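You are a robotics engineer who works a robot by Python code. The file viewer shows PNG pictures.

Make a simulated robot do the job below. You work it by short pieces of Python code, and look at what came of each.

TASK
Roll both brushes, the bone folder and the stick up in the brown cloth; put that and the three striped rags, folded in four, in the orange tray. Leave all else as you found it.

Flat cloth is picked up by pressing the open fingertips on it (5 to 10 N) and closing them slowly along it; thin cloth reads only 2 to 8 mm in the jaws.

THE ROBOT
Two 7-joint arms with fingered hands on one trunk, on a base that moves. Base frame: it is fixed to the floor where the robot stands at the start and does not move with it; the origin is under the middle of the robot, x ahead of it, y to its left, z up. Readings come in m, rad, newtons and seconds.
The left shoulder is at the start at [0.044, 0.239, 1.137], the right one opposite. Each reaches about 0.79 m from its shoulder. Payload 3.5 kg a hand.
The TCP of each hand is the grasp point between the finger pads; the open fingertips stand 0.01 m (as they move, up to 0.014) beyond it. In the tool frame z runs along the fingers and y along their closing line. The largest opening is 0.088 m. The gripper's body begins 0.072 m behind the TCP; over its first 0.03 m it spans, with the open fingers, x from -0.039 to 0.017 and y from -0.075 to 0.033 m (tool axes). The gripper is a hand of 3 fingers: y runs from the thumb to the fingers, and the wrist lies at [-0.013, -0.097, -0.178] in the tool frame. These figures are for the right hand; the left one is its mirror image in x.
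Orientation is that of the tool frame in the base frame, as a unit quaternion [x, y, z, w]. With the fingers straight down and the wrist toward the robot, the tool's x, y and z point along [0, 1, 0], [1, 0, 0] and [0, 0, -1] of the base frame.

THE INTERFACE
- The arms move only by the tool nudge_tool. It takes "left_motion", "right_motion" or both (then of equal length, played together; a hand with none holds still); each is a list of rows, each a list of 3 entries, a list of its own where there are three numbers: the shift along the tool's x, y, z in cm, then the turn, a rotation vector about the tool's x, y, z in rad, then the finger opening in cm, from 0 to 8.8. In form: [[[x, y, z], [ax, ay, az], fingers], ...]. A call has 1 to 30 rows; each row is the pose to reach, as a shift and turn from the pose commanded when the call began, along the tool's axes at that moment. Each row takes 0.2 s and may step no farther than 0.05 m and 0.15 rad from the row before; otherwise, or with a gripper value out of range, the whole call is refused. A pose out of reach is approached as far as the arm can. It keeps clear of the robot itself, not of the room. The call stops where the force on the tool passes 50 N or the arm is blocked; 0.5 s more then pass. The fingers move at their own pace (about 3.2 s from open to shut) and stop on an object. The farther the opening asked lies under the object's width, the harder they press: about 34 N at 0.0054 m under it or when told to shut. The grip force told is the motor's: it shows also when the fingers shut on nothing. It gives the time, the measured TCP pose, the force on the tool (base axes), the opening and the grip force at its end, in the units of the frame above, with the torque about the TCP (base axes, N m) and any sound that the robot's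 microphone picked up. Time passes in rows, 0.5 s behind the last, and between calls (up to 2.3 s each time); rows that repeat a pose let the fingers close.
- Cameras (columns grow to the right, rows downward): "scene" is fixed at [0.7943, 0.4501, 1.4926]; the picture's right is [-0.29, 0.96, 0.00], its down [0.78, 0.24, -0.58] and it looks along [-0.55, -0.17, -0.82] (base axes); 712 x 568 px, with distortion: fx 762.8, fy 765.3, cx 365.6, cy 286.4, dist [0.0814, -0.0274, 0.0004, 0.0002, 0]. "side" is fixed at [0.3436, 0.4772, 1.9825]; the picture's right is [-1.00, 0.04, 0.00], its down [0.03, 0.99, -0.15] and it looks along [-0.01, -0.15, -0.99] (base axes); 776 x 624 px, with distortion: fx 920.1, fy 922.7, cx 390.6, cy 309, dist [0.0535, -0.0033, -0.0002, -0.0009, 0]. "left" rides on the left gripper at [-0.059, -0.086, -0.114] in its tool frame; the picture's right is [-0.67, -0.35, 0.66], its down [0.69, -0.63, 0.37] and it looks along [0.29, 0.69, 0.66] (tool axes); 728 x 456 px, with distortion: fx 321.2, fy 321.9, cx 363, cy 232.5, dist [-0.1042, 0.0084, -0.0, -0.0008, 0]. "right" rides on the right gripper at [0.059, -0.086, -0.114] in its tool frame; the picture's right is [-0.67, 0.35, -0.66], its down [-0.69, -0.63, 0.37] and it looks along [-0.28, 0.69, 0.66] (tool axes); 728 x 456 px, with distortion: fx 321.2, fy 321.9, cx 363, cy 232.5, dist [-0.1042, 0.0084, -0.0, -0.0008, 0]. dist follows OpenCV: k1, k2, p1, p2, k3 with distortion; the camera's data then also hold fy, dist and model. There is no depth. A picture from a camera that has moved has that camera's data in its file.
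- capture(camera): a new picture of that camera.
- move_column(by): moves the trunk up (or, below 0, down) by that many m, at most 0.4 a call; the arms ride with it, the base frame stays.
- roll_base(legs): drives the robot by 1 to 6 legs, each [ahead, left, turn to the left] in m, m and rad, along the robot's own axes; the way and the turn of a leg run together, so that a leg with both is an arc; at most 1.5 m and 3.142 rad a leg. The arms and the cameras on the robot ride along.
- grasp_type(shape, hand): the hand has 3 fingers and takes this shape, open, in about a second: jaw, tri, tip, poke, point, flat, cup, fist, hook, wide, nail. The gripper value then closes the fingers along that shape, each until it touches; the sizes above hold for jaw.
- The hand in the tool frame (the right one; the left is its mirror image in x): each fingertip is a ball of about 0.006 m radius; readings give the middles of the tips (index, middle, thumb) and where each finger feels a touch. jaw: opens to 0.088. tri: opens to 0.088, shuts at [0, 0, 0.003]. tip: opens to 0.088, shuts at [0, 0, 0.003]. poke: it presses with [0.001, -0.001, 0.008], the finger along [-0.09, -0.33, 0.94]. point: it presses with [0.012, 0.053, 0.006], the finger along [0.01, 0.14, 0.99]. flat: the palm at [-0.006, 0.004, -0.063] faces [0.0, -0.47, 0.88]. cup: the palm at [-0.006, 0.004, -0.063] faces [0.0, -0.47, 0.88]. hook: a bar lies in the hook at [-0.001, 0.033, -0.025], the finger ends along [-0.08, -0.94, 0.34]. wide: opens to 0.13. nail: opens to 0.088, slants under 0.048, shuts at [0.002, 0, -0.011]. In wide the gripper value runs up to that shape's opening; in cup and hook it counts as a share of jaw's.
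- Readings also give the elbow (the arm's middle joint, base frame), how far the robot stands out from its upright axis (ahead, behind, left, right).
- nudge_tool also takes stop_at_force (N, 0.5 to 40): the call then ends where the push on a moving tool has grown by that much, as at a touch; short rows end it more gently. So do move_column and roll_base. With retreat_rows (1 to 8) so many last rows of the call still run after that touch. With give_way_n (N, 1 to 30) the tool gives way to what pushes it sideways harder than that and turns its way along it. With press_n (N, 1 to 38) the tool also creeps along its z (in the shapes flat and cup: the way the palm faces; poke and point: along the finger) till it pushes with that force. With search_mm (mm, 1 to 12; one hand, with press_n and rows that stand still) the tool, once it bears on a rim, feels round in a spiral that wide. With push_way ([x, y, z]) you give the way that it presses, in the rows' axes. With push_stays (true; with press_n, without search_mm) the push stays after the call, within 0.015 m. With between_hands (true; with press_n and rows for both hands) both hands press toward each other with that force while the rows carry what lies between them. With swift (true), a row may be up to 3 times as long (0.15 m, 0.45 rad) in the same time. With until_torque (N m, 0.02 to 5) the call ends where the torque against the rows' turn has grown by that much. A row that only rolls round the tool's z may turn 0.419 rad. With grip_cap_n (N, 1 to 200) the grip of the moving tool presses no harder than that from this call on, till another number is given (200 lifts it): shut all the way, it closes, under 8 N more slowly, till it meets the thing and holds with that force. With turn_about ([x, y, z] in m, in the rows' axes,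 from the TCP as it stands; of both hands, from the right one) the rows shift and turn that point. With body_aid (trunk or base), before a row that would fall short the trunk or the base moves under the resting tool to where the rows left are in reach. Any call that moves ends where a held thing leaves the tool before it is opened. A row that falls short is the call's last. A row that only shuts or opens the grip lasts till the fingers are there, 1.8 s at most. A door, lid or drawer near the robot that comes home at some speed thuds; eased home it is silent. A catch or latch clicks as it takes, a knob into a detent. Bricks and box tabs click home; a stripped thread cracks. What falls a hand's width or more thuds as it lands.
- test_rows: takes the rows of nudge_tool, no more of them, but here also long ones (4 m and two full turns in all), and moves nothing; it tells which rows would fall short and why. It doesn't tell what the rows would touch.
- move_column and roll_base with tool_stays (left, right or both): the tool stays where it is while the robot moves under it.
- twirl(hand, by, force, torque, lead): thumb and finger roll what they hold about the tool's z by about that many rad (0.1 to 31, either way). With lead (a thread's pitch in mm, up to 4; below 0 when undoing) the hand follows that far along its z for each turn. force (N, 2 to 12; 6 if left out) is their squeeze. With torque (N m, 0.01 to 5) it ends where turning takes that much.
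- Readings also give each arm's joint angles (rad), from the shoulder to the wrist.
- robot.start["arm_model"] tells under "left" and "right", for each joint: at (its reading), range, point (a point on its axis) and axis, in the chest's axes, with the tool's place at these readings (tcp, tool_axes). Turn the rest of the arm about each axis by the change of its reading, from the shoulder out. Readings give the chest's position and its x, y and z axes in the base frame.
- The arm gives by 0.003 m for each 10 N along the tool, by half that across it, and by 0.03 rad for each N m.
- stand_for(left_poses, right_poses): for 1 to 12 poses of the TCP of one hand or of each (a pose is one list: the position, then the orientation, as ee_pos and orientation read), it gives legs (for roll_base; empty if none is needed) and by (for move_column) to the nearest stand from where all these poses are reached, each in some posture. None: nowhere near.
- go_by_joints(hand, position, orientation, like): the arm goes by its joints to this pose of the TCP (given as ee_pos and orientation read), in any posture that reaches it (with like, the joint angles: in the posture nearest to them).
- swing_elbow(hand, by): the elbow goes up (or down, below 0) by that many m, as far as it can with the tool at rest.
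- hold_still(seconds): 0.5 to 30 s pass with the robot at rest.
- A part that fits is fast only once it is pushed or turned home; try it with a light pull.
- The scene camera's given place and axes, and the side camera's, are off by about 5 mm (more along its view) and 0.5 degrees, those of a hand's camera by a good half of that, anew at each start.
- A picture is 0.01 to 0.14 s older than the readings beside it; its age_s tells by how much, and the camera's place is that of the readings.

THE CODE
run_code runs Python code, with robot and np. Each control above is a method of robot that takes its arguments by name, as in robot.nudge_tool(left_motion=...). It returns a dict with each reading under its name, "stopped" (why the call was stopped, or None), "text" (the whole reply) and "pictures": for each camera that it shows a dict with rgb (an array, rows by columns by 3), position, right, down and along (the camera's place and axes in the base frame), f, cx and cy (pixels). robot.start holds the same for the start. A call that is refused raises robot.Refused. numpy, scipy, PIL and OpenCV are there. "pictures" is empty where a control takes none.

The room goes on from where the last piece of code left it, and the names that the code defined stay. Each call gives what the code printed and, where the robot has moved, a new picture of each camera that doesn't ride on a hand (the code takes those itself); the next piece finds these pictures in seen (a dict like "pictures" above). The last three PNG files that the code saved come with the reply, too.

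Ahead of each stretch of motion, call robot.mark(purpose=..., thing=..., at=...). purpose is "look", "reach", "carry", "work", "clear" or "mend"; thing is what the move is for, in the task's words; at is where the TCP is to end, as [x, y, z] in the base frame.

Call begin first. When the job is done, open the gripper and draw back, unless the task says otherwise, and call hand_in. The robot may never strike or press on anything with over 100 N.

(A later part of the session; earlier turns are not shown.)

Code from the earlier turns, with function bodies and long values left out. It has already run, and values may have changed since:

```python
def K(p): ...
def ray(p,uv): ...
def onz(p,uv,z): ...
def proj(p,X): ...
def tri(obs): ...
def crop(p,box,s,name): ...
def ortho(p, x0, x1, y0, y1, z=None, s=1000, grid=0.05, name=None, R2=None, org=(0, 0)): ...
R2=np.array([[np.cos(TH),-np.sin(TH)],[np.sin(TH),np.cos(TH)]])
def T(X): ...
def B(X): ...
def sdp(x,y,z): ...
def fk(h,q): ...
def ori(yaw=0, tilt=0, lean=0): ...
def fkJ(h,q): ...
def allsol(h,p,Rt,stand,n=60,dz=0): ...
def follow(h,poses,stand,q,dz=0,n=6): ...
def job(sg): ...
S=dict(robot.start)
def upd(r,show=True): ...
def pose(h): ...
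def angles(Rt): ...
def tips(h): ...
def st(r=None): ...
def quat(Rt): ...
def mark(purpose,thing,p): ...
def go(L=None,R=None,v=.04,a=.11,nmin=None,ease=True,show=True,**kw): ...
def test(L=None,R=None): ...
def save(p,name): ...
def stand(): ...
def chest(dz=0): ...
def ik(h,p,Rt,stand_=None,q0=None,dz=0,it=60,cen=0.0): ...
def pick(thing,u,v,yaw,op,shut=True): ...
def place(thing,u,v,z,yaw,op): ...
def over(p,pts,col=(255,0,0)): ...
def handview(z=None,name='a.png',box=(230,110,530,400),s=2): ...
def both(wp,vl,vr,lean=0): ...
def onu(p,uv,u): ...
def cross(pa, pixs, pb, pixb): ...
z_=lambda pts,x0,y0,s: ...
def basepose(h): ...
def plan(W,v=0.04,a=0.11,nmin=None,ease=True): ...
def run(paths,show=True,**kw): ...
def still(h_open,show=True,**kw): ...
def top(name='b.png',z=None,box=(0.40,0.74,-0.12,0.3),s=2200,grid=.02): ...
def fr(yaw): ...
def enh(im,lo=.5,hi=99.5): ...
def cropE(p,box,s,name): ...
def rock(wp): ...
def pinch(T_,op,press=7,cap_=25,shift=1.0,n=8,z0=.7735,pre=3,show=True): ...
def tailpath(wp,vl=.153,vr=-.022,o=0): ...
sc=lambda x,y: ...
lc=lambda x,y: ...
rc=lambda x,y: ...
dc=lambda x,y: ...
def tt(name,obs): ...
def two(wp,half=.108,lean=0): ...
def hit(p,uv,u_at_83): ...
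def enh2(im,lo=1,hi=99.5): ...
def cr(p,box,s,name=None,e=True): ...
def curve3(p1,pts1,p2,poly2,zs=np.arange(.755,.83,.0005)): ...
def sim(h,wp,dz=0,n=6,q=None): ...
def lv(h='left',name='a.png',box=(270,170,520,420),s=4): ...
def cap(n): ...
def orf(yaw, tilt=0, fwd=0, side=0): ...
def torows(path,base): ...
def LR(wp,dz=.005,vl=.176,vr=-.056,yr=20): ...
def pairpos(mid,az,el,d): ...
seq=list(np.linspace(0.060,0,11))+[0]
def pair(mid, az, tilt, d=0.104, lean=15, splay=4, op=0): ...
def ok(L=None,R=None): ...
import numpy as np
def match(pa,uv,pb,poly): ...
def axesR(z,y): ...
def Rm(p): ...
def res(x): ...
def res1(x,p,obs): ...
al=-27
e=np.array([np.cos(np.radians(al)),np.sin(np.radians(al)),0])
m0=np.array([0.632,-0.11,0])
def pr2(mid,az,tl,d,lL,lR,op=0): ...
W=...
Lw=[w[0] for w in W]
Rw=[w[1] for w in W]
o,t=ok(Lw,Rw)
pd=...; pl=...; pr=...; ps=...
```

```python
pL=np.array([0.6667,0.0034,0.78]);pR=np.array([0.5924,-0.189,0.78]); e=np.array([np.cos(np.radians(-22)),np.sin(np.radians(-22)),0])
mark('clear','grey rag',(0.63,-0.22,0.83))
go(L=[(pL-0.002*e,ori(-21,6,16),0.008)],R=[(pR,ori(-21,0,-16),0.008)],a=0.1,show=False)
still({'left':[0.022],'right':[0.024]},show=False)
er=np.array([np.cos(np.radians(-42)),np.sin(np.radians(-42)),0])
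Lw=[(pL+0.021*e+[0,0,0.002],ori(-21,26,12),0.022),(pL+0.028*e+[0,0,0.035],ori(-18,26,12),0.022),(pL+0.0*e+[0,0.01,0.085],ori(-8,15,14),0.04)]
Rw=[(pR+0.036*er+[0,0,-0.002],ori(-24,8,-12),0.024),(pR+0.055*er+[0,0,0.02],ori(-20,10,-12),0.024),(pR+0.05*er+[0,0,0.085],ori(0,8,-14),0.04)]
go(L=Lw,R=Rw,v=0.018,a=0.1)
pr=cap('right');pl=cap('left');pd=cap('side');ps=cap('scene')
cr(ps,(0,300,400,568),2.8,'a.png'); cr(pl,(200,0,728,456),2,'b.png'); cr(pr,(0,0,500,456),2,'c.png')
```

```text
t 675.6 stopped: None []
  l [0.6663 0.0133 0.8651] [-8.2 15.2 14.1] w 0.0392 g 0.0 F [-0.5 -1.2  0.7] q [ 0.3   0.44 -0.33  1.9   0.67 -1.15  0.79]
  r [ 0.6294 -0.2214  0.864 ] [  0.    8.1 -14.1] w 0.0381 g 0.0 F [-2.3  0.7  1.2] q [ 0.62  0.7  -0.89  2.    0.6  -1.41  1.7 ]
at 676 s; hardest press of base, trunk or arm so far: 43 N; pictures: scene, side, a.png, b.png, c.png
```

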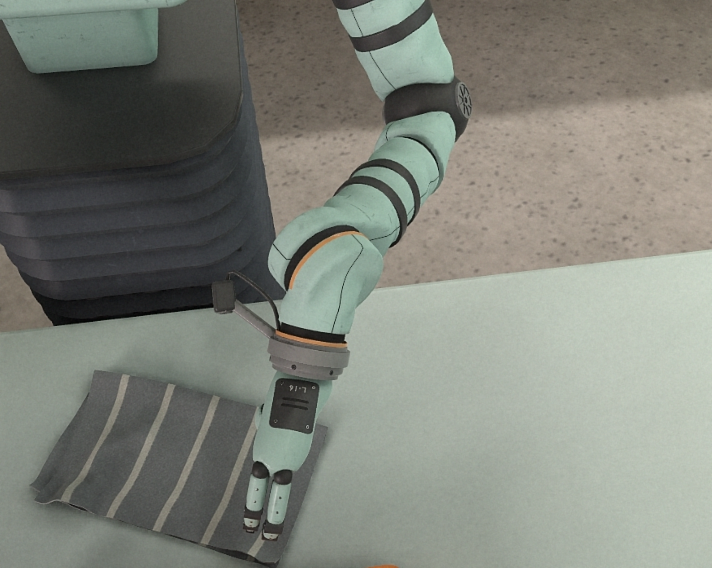

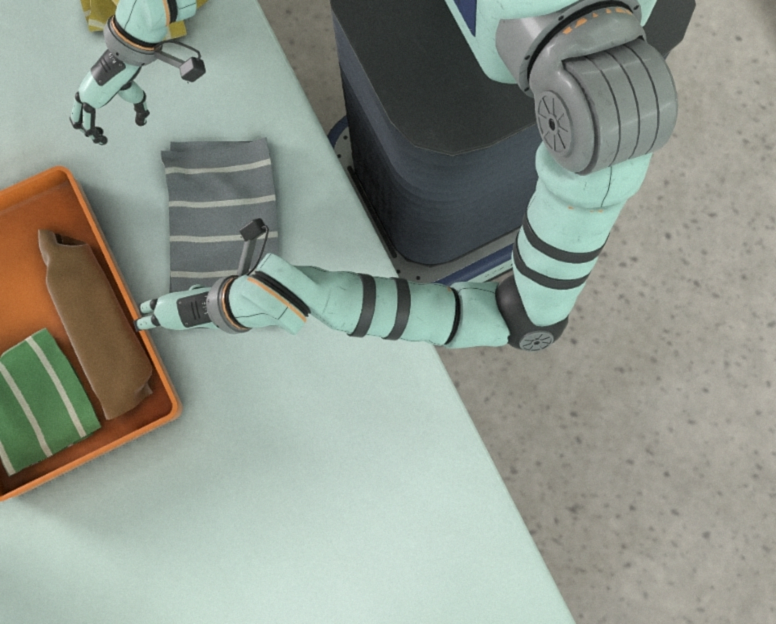

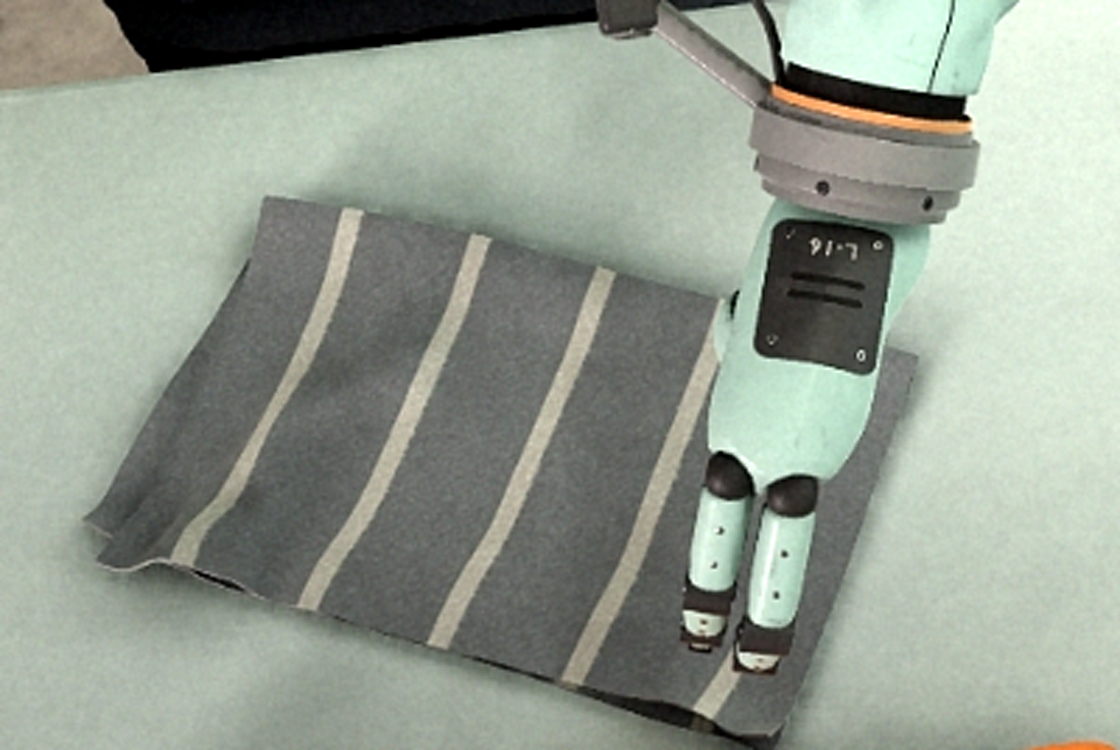

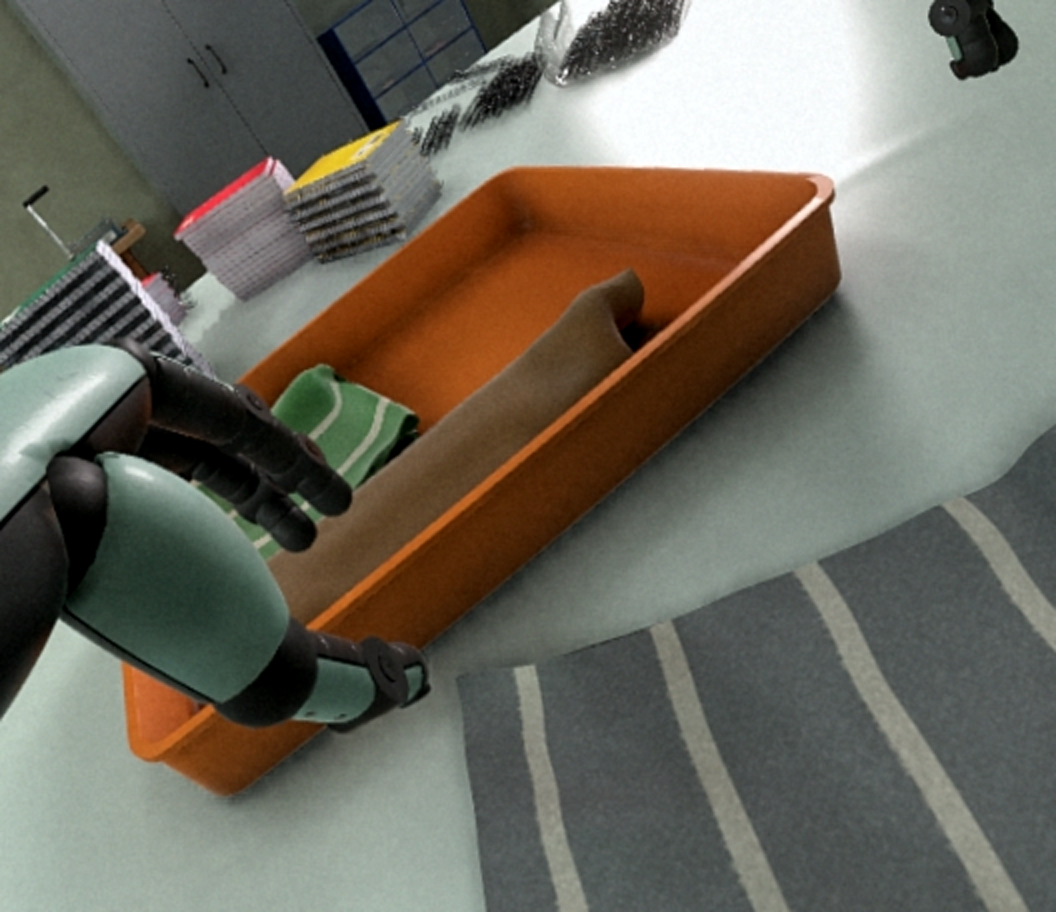

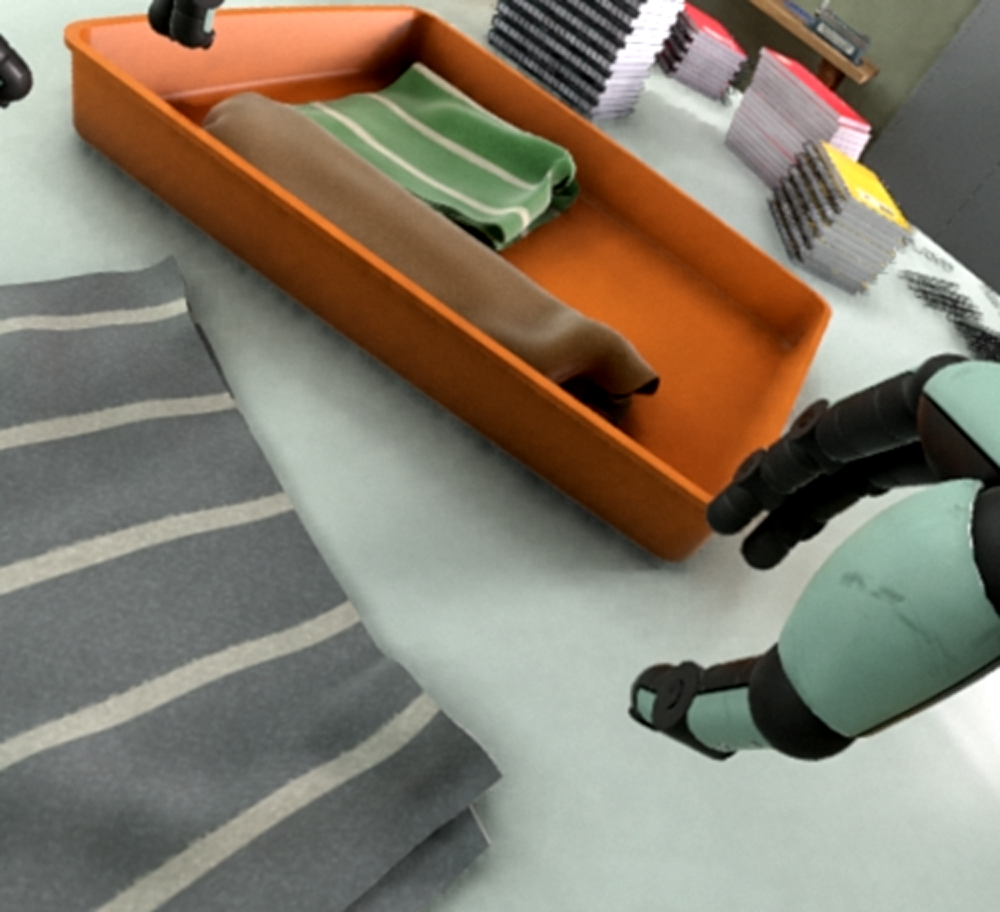

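```python
tt('mid open',[(ps,(156.5,531)),(pd,(169.5,238)),(pr,(143,251)),(pl,(602.5,284))])
tt('mid fold',[(ps,(216,396.4)),(pd,(277,235.5))])
tt('s5 fold',[(ps,(125.5,375)),(pd,(269,162))])
tt('s5 open',[(ps,(65.5,501)),(pd,(165.5,171.5)),(pr,(215,351))])
top('a.png',z=0.766,box=(0.40,0.76,-0.27,0.12),s=2400)
ortho(pd,0.68,1.0,-0.28,0.17,z=0.808,s=2000,name='b.png',R2=R2,grid=0.02)
```

```text
mid open [ 0.6469 -0.0969  0.7639] [array([-2.1,  1.2]), array([0.5, 1.6]), array([-0.8, -1.9]), array([3.9, 0.1])]
mid fold [ 0.5158 -0.036   0.7693] [array([ 0.2, -0. ]), array([-0. , -0.2])]
s5 fold [ 0.4813 -0.129   0.7775] [array([-0.7, -0.2]), array([0.2, 0.5])]
s5 open [ 0.6108 -0.1787  0.7788] [array([-2.5,  0.9]), array([0.6, 0.5]), array([-2.2, -0.7])]
at 676 s; hardest press of base, trunk or arm so far: 43 N; pictures: a.png, b.png
```

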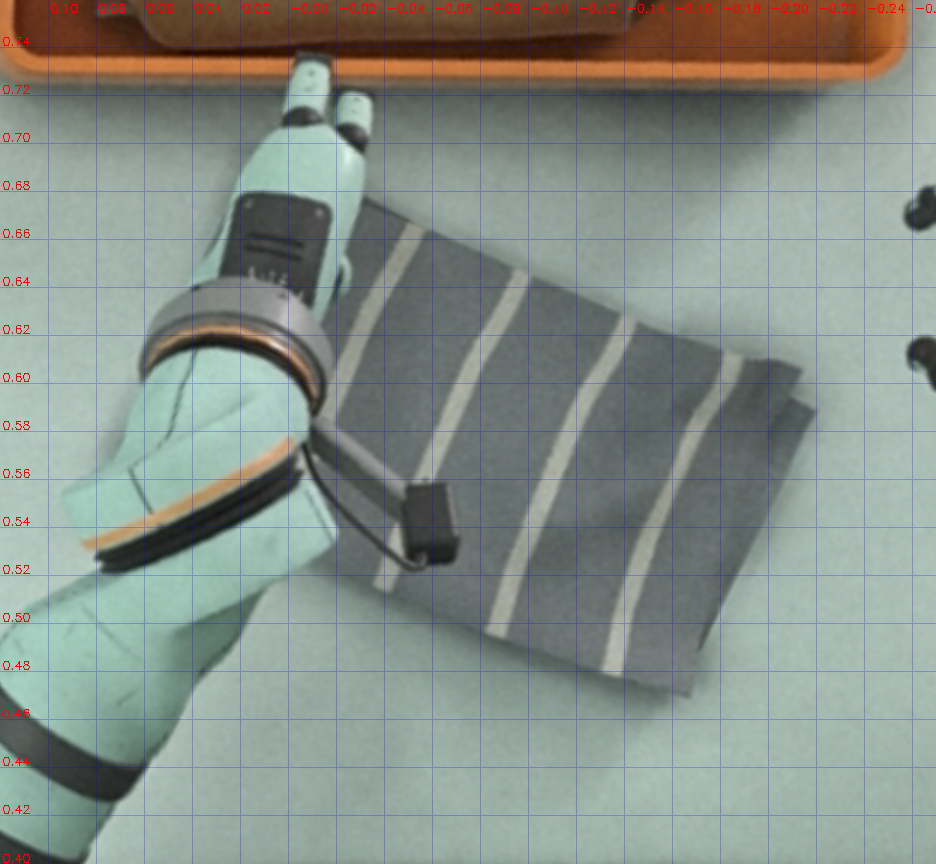

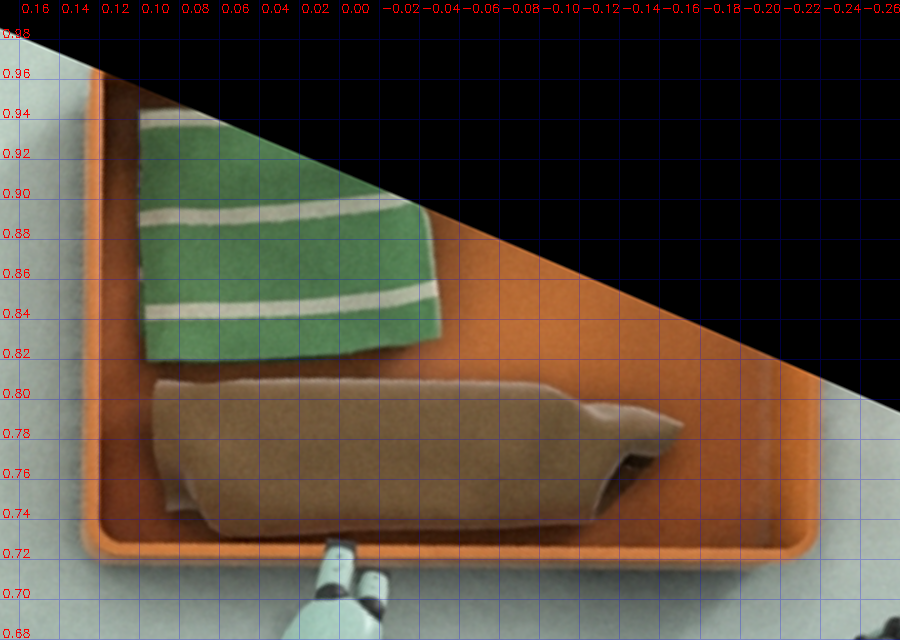

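```python
mid=np.array([0.5813,-0.0664,0])
W=[pair((0.615,-0.088,0.865),22,6,d=0.19,op=0.055),pair((0.587,-0.07,0.835),55,3,d=0.122,op=0.066),pair(mid+[0,0,0.80],65.5,2,d=0.104,op=0.066),pair(mid+[0,0,0.775],65.5,2,d=0.104,op=0.066)]
Lw=[w[0] for w in W];Rw=[w[1] for w in W]
sim('left',Lw,n=4); sim('right',Rw,n=4)
o,t=ok(Lw,Rw); print(o,t[:300])
if o:
    mark('reach','grey rag, middle stripe',Rw[-1][0])
    go(L=Lw,R=Rw,v=0.025,a=0.1)
    print(T(S['left_elbow']),T(S['right_elbow']))
    r=still({'left':[0.066]*5,'right':[0.066]*5},press_n=7)
    print(tips('left'));print(tips('right')); print(r['left_ft_torque'],r['right_ft_torque'])
    pr=cap('right');pl=cap('left');ps=cap('scene')
    cr(pr,(0,0,728,456),1.5,'a.png'); cr(pl,(0,0,728,456),1.5,'b.png'); cr(ps,(0,300,400,568),2.8,'c.png')
```

```text
l [0.579 0.    0.865] [18.  6. 15.] [ 0.08  0.11 -0.36  2.18  0.3  -1.69  1.28] 0.0 [0.22 0.13 0.9 ]
l [ 0.537 -0.035  0.835] [51.  3. 15.] [-0.05 -0.2  -0.54  2.03 -0.27 -1.86  1.83] 0.0 [0.18 0.03 0.9 ]
l [ 0.534 -0.045  0.8  ] [61.  2. 15.] [-0.04 -0.25 -0.54  1.86 -0.35 -1.89  2.09] 0.0 [0.18 0.02 0.91]
l [ 0.534 -0.045  0.775] [61.  2. 15.] [-0.03 -0.2  -0.55  1.79 -0.33 -1.85  2.16] 0.0 [0.18 0.03 0.9 ]
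r [ 0.651 -0.176  0.865] [ 26.   6. -15.] [ 0.87  0.72 -1.04  1.77  0.93 -0.95  1.12] 0.0 [ 0.42 -0.52  1.05]
r [ 0.637 -0.105  0.835] [ 59.   3. -15.] [ 1.1   0.53 -1.26  1.37  1.67 -0.77  0.12] 0.0 [ 0.47 -0.45  1.07]
r [ 0.629 -0.088  0.8  ] [ 70.   2. -15.] [ 1.05  0.38 -1.18  1.14  1.85 -0.91 -0.23] 0.0 [ 0.47 -0.41  1.05]
r [ 0.629 -0.088  0.775] [ 70.   2. -15.] [ 0.99  0.32 -1.13  1.05  1.83 -0.92 -0.31] 0.0 [ 0.46 -0.4   1.03]
True every row is in reach
left fingertips at the last pose, as now bent (base frame): [[0.511, 0.209, 0.775], [0.497, 0.21, 0.771], [0.503, 0.156, 0.772]]
right fingertips at the last pose, as now bent (base frame): [[0.6, 0.209, 0.774], [0.613, 0.21, 0.77], [0.609, 0.157, 0.772]]
t 679.6 stopped: None []
  l [ 0.5341 -0.045   0.7755] [61.3  1.9 14.9] w 0.0665 g 0.1 F [-0.3 -1.3  2.1] q [ 0.11 -0.01 -0.7   1.81  0.   -2.12  2.47]
  r [ 0.628  -0.0888  0.7754] [ 69.3   2.  -15. ] w 0.0679 g 0.1 F [-1.1  1.2  1.9] q [ 1.02  0.35 -1.19  1.08  1.86 -0.88 -0.3 ]
[0.2215 0.0839 0.896 ] [ 0.4596 -0.4049  1.035 ]
t 681.0 stopped: None []
  l [ 0.5346 -0.0451  0.7728] [61.3  2.1 14.9] w 0.0665 g 0.2 F [-1.7 -0.8  5.6] q [ 0.11 -0.01 -0.7   1.8   0.   -2.11  2.47]
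  r [ 0.6271 -0.0875  0.772 ] [ 69.3   2.2 -14.9] w 0.0675 g 0.0 F [ 0.7 -2.3  7. ] q [ 1.01  0.34 -1.18  1.07  1.86 -0.87 -0.32]
[[ 0.5578 -0.0139  0.7727]
 [ 0.5466 -0.0075  0.7688]
 [ 0.5163 -0.0796  0.7688]]
[[ 0.6349 -0.0486  0.7719]
 [ 0.6482 -0.0537  0.7684]
 [ 0.6125 -0.1246  0.768 ]]
[-0.1, -0.02, 0.02] [0.35, -0.04, 0.04]
at 681 s; hardest press of base, trunk or arm so far: 43 N; pictures: scene, side, a.png, b.png, c.png
```

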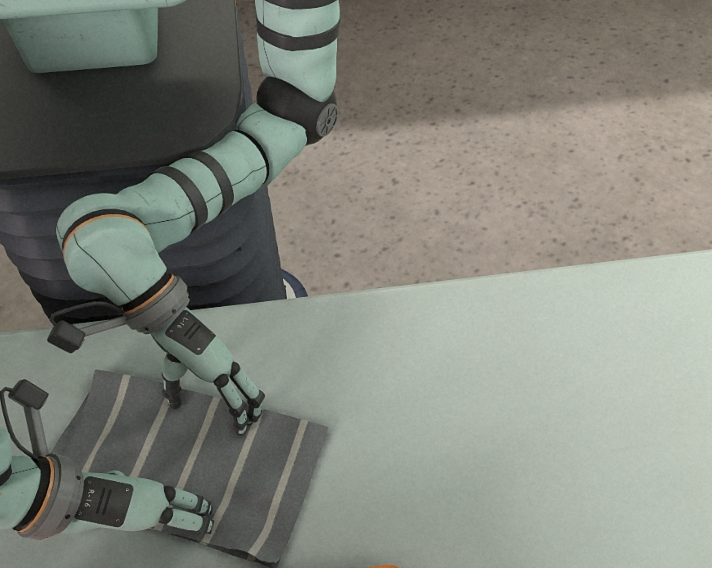

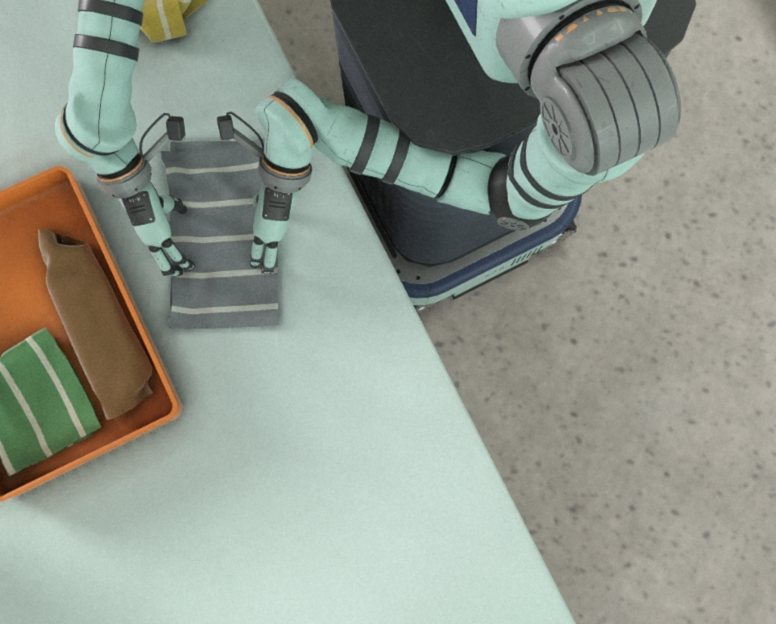

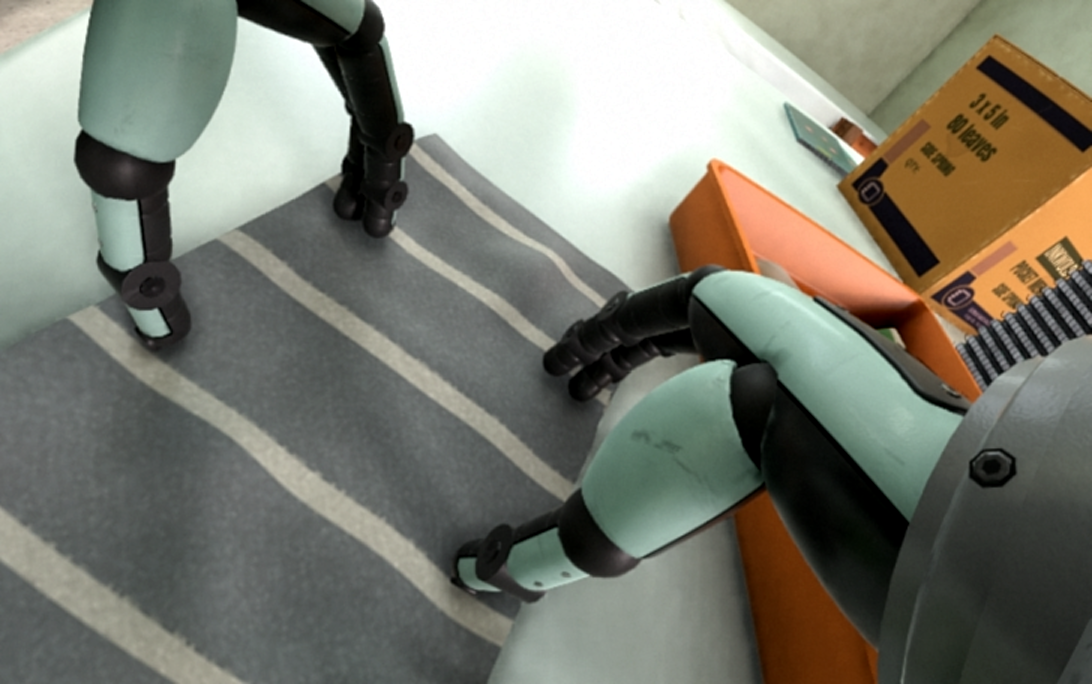

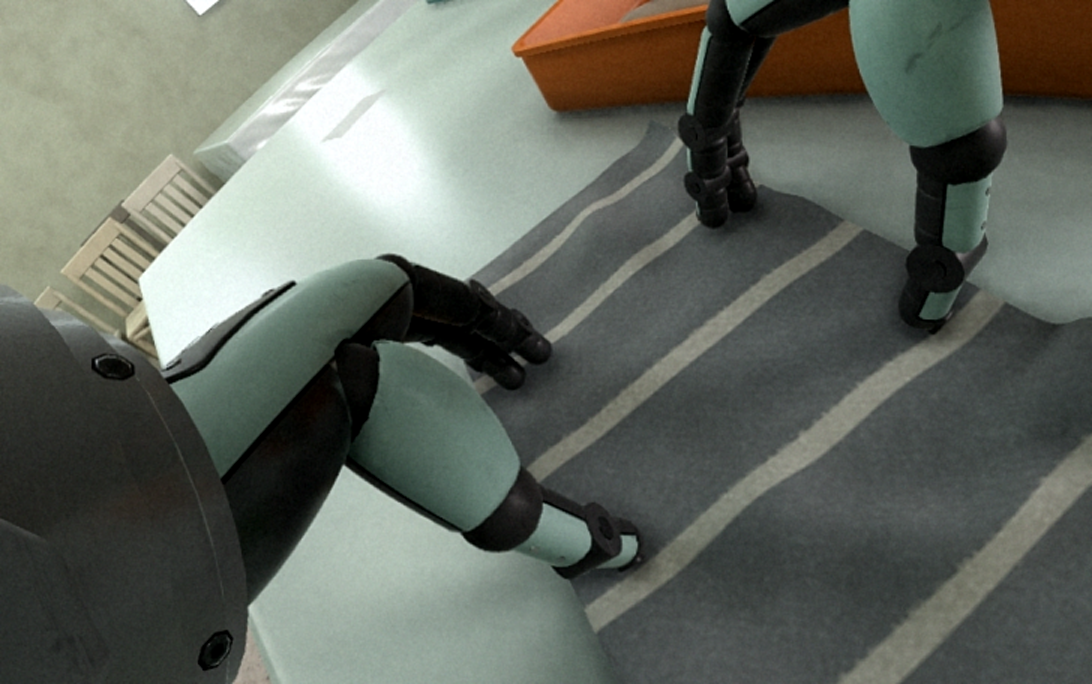

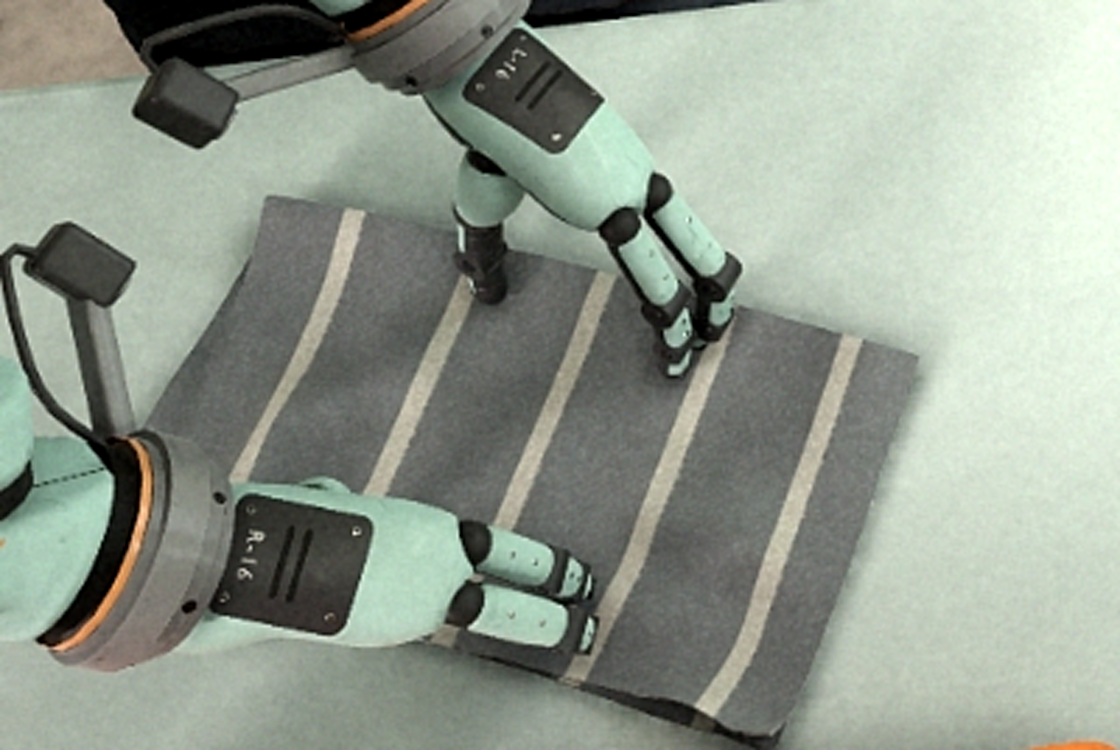

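```python
mark('work','grey rag',(0.627,-0.0875,0.772))
r=still({'left':seq,'right':seq},grip_cap_n=28)
pr=cap('right');pl=cap('left');ps=cap('scene')
cr(pr,(0,0,728,456),1.5,'a.png'); cr(pl,(0,0,728,456),1.5,'b.png'); cr(ps,(0,300,400,568),2.8,'c.png')
```

```text
t 686.5 stopped: None []
  l [ 0.5353 -0.0451  0.7734] [61.3  2.  15. ] w 0.0077 g 28.5 F [ 1.5 -0.1  6.2] q [ 0.11 -0.01 -0.7   1.8   0.   -2.11  2.47]
  r [ 0.6268 -0.0878  0.7714] [ 69.3   2.  -15. ] w 0.0077 g 28.2 F [-2.3 -0.8  4.9] q [ 1.01  0.34 -1.18  1.07  1.86 -0.88 -0.32]
at 687 s; hardest press of base, trunk or arm so far: 43 N; pictures: scene, side, a.png, b.png, c.png
```

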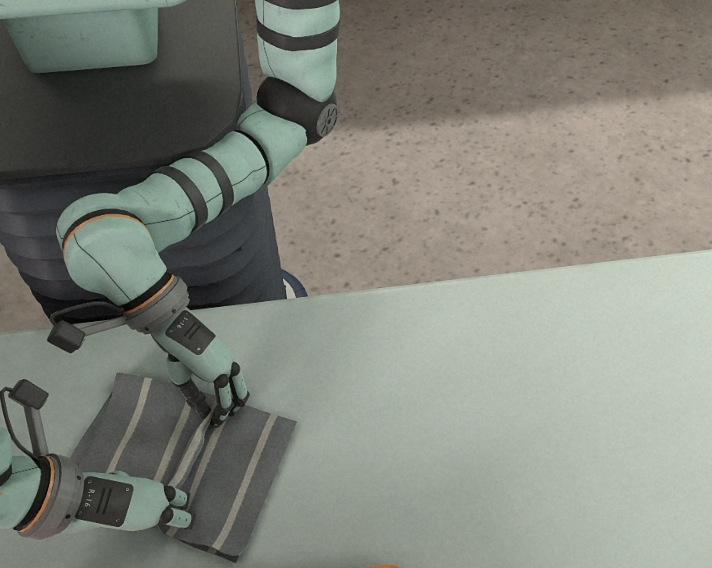

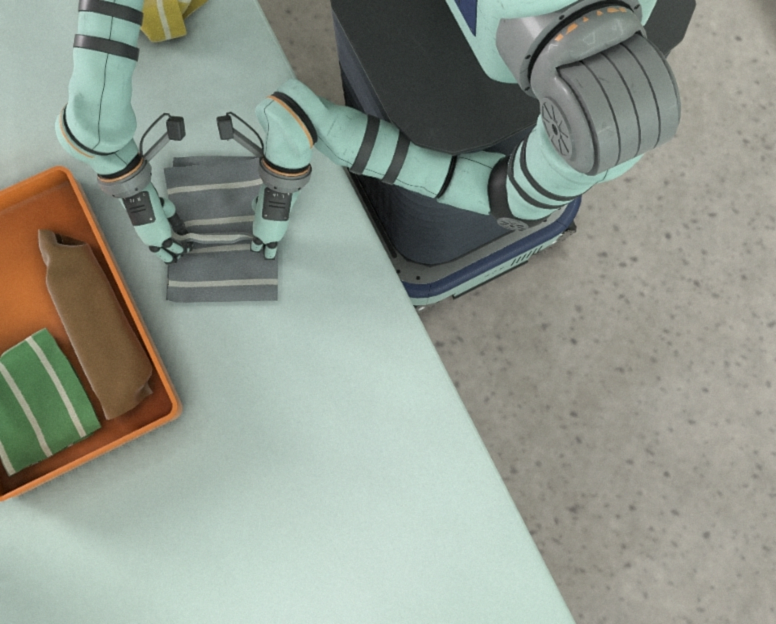

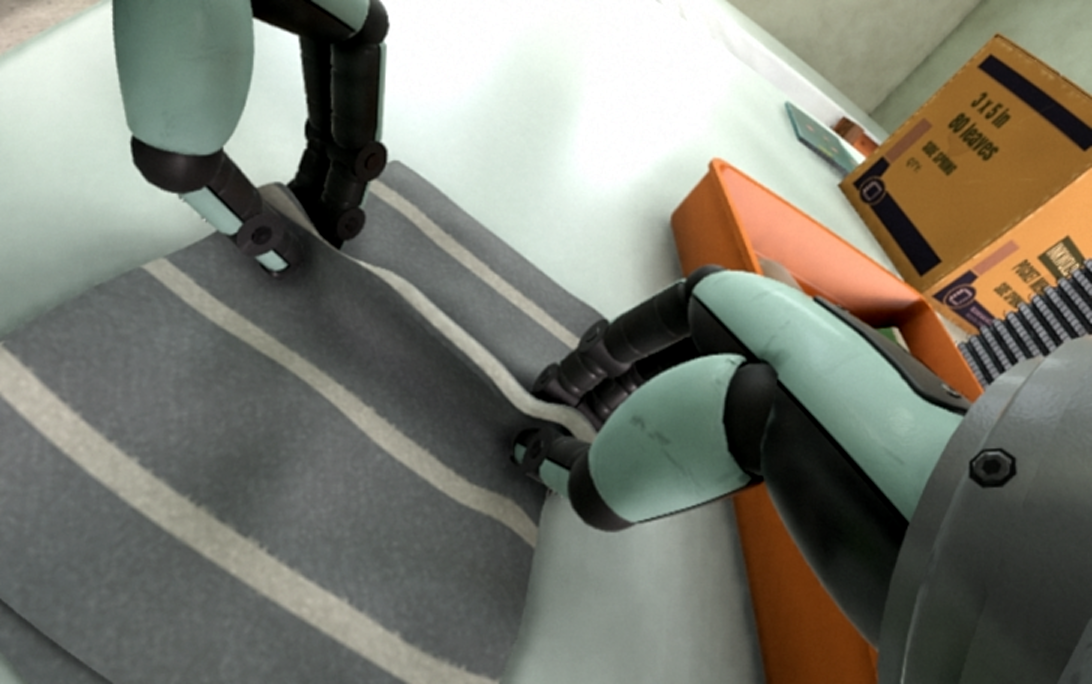

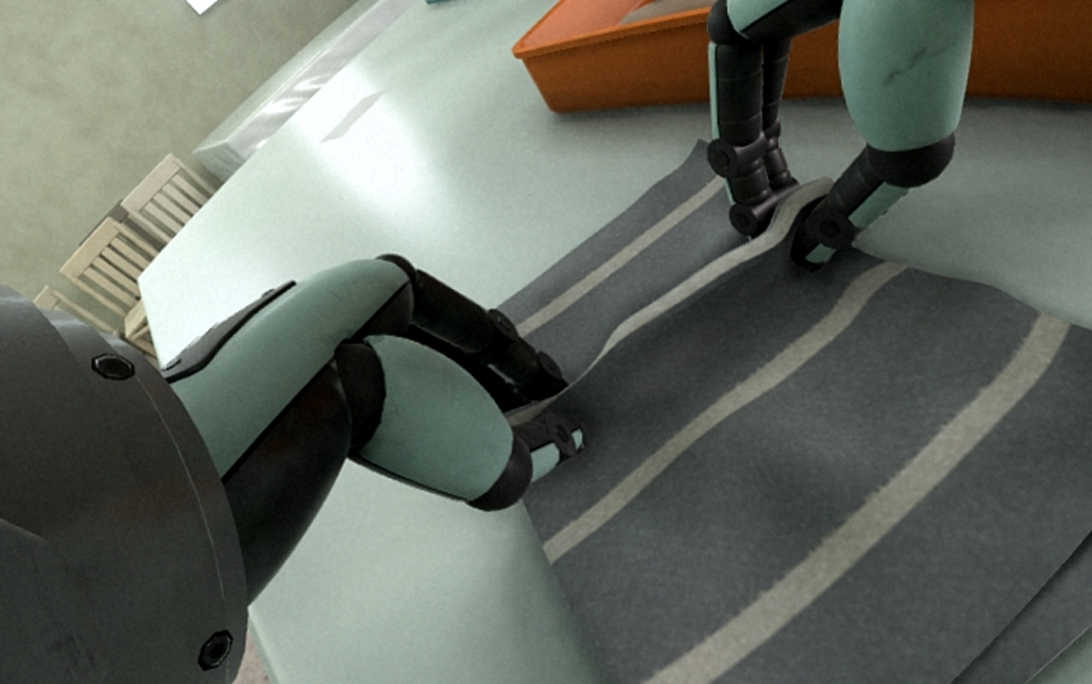

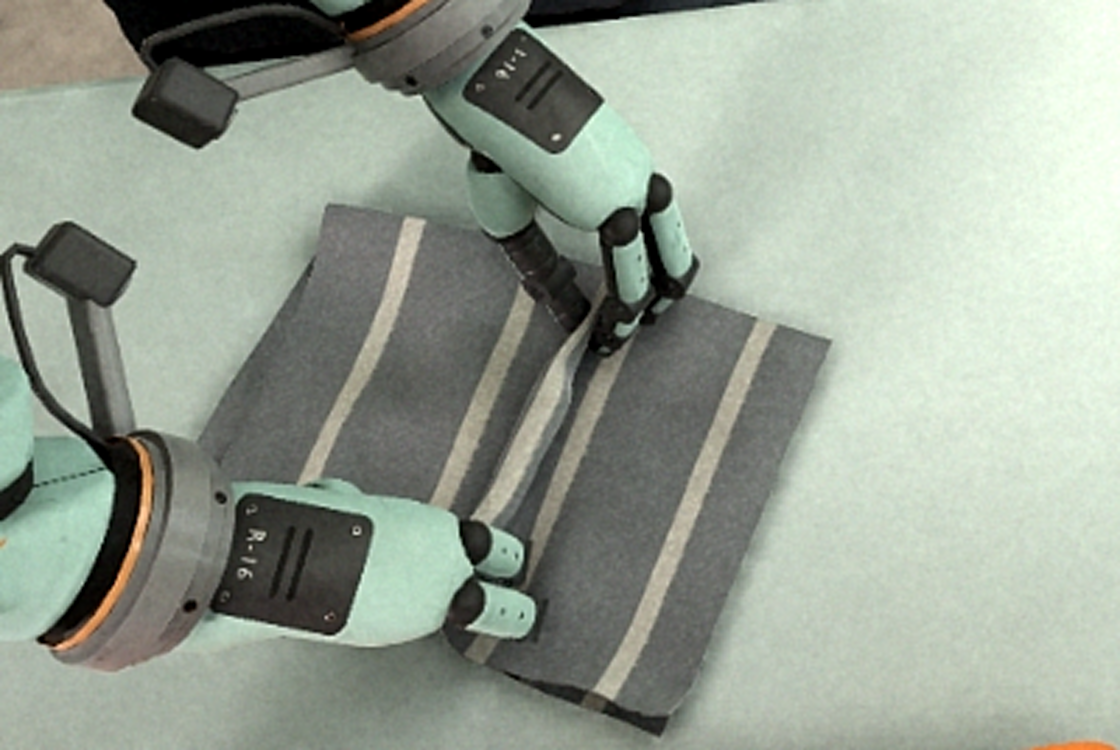

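```python
W=[pair((0.581,-0.0664,0.81),65.5,2,d=0.103),pair((0.585,-0.07,0.885),58,3),pair((0.625,-0.11,0.905),25,8),pair((0.68,-0.138,0.89),0,14,d=0.105)]
Lw=[w[0] for w in W];Rw=[w[1] for w in W]
o,t=ok(Lw,Rw); print(o,t[:300])
if o:
    mark('carry','grey rag',(0.919,-0.19,0.786))
    go(L=Lw,R=Rw,v=0.025,a=0.09)
    print(T(S['left_elbow']),T(S['right_elbow']))
    pr=cap('right');pl=cap('left');pd=cap('side')
    cr(pr,(0,0,728,456),1.5,'a.png'); cr(pl,(0,0,728,456),1.5,'b.png'); cr(pd,(0,80,250,300),4,'c.png')
```

```text
True every row is in reach
left fingertips at the last pose, as now bent (base frame): [[0.665, 0.207, 0.888], [0.657, 0.22, 0.885], [0.651, 0.206, 0.888]]
right fingertips at the last pose, as now bent (base frame): [[0.703, 0.123, 0.89], [0.71, 0.11, 0.888], [0.696, 0.113, 0.89]]
t 690.8 stopped: None []
  l [ 0.6804 -0.0852  0.8884] [-3.9 13.7 14.3] w 0.0053 g 28.2 F [-1.3 -5.5  1.4] q [ 0.74  0.59 -0.89  1.85  0.55 -1.3   1.59]
  r [ 0.6813 -0.19    0.8884] [  4.4  14.1 -13.8] w 0.0066 g 28.0 F [-3.   5.7  0.4] q [ 0.8   0.66 -0.98  1.86  0.56 -1.26  1.66]
[0.4046 0.2274 1.006 ] [ 0.4127 -0.5088  1.027 ]
at 691 s; hardest press of base, trunk or arm so far: 43 N; pictures: scene, side, a.png, b.png, c.png
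```

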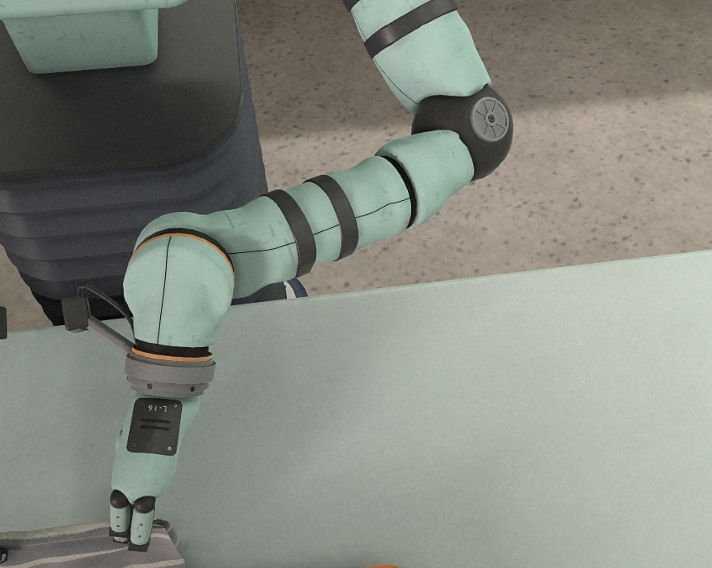

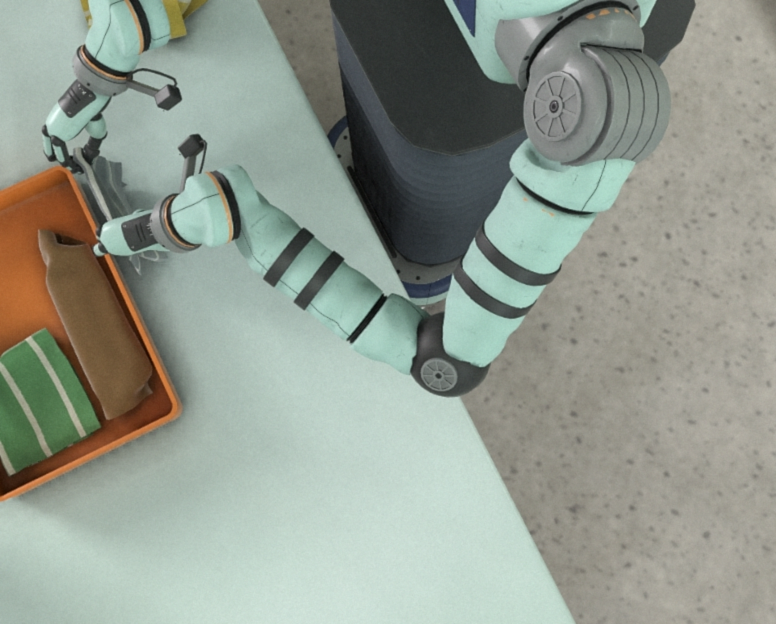

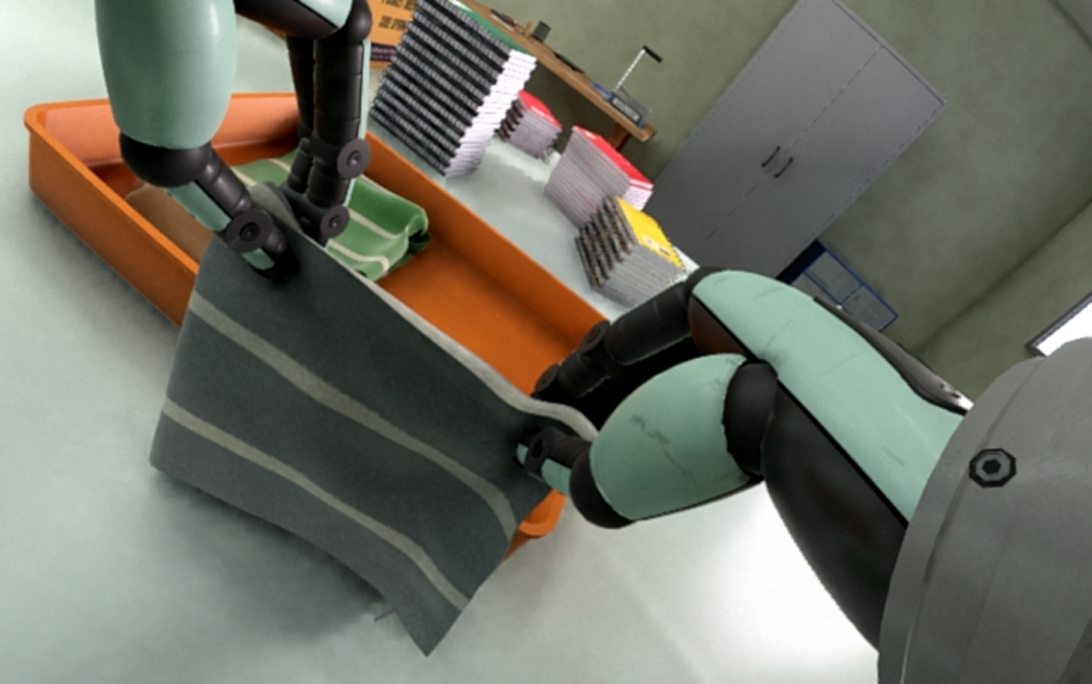

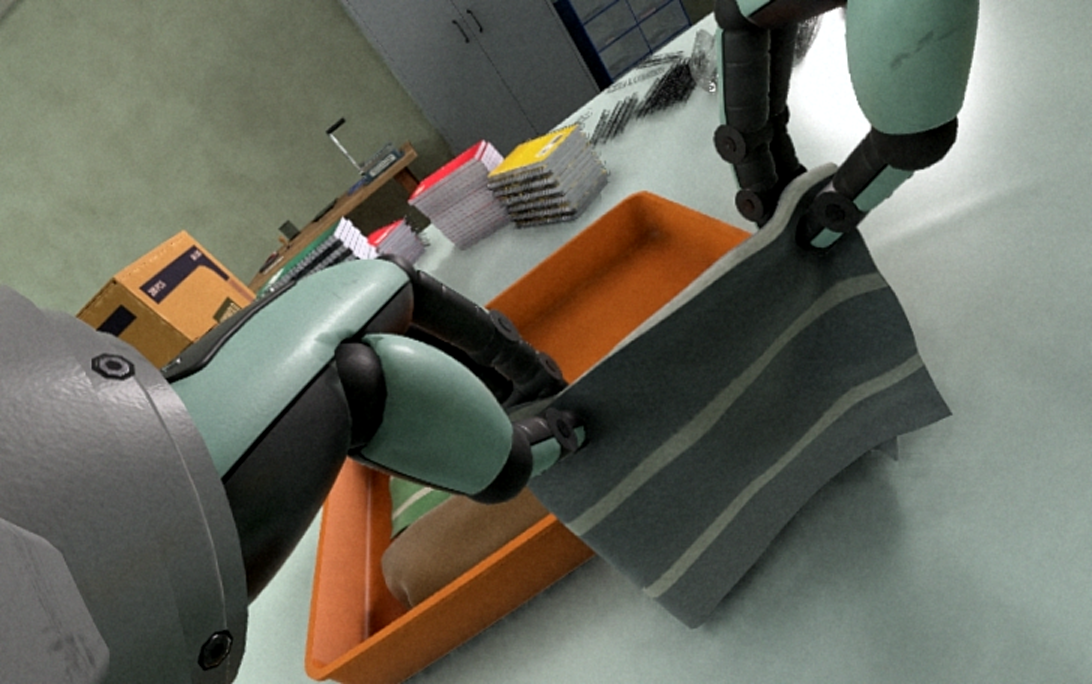

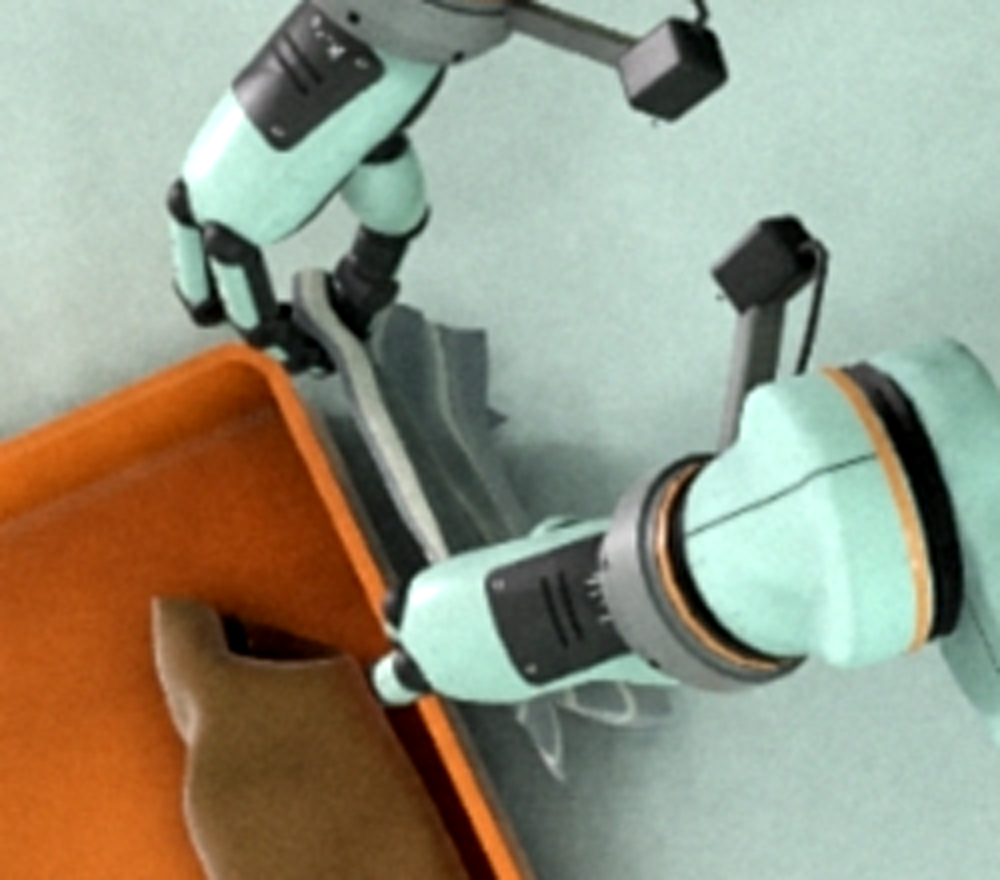

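```python
W=[pair((0.705,-0.138,0.876),0,14,d=0.1035),pair((0.77,-0.138,0.862),0,16,d=0.1035),pair((0.83,-0.138,0.843),0,20,d=0.1035)]
Lw=[w[0] for w in W];Rw=[w[1] for w in W]
o,t=ok(Lw,Rw); print(o,t[:300])
if o:
    go(L=Lw,R=Rw,v=0.02,a=0.09)
    print(T(S['left_elbow']),T(S['right_elbow']),chest()[0])
    pr=cap('right');pl=cap('left');pd=cap('side')
    cr(pr,(0,0,728,456),1.5,'a.png'); cr(pl,(0,0,728,456),1.5,'b.png'); cr(pd,(0,130,200,350),4,'c.png')
```

```text
True every row is in reach
left fingertips at the last pose, as now bent (base frame): [[0.801, 0.269, 0.843], [0.795, 0.281, 0.841], [0.788, 0.267, 0.842]]
right fingertips at the last pose, as now bent (base frame): [[0.838, 0.186, 0.846], [0.845, 0.173, 0.843], [0.831, 0.176, 0.845]]
t 693.5 stopped: None []
  l [ 0.831  -0.0854  0.8429] [-4.4 20.  13.4] w 0.0053 g 27.9 F [-0.5 -4.4  2.8] q [ 0.99  0.37 -0.96  1.02  0.37 -0.64  1.33]
  r [ 0.8291 -0.1892  0.8432] [  4.4  19.8 -13.5] w 0.0066 g 28.5 F [-1.4  3.4 -0.7] q [ 1.02  0.42 -1.04  1.05  0.39 -0.63  1.4 ]
[0.4594 0.1481 1.036 ] [ 0.462  -0.4259  1.045 ] [ 0.1576 -0.133   1.199 ]
at 693 s; hardest press of base, trunk or arm so far: 43 N; pictures: scene, side, a.png, b.png, c.png
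```

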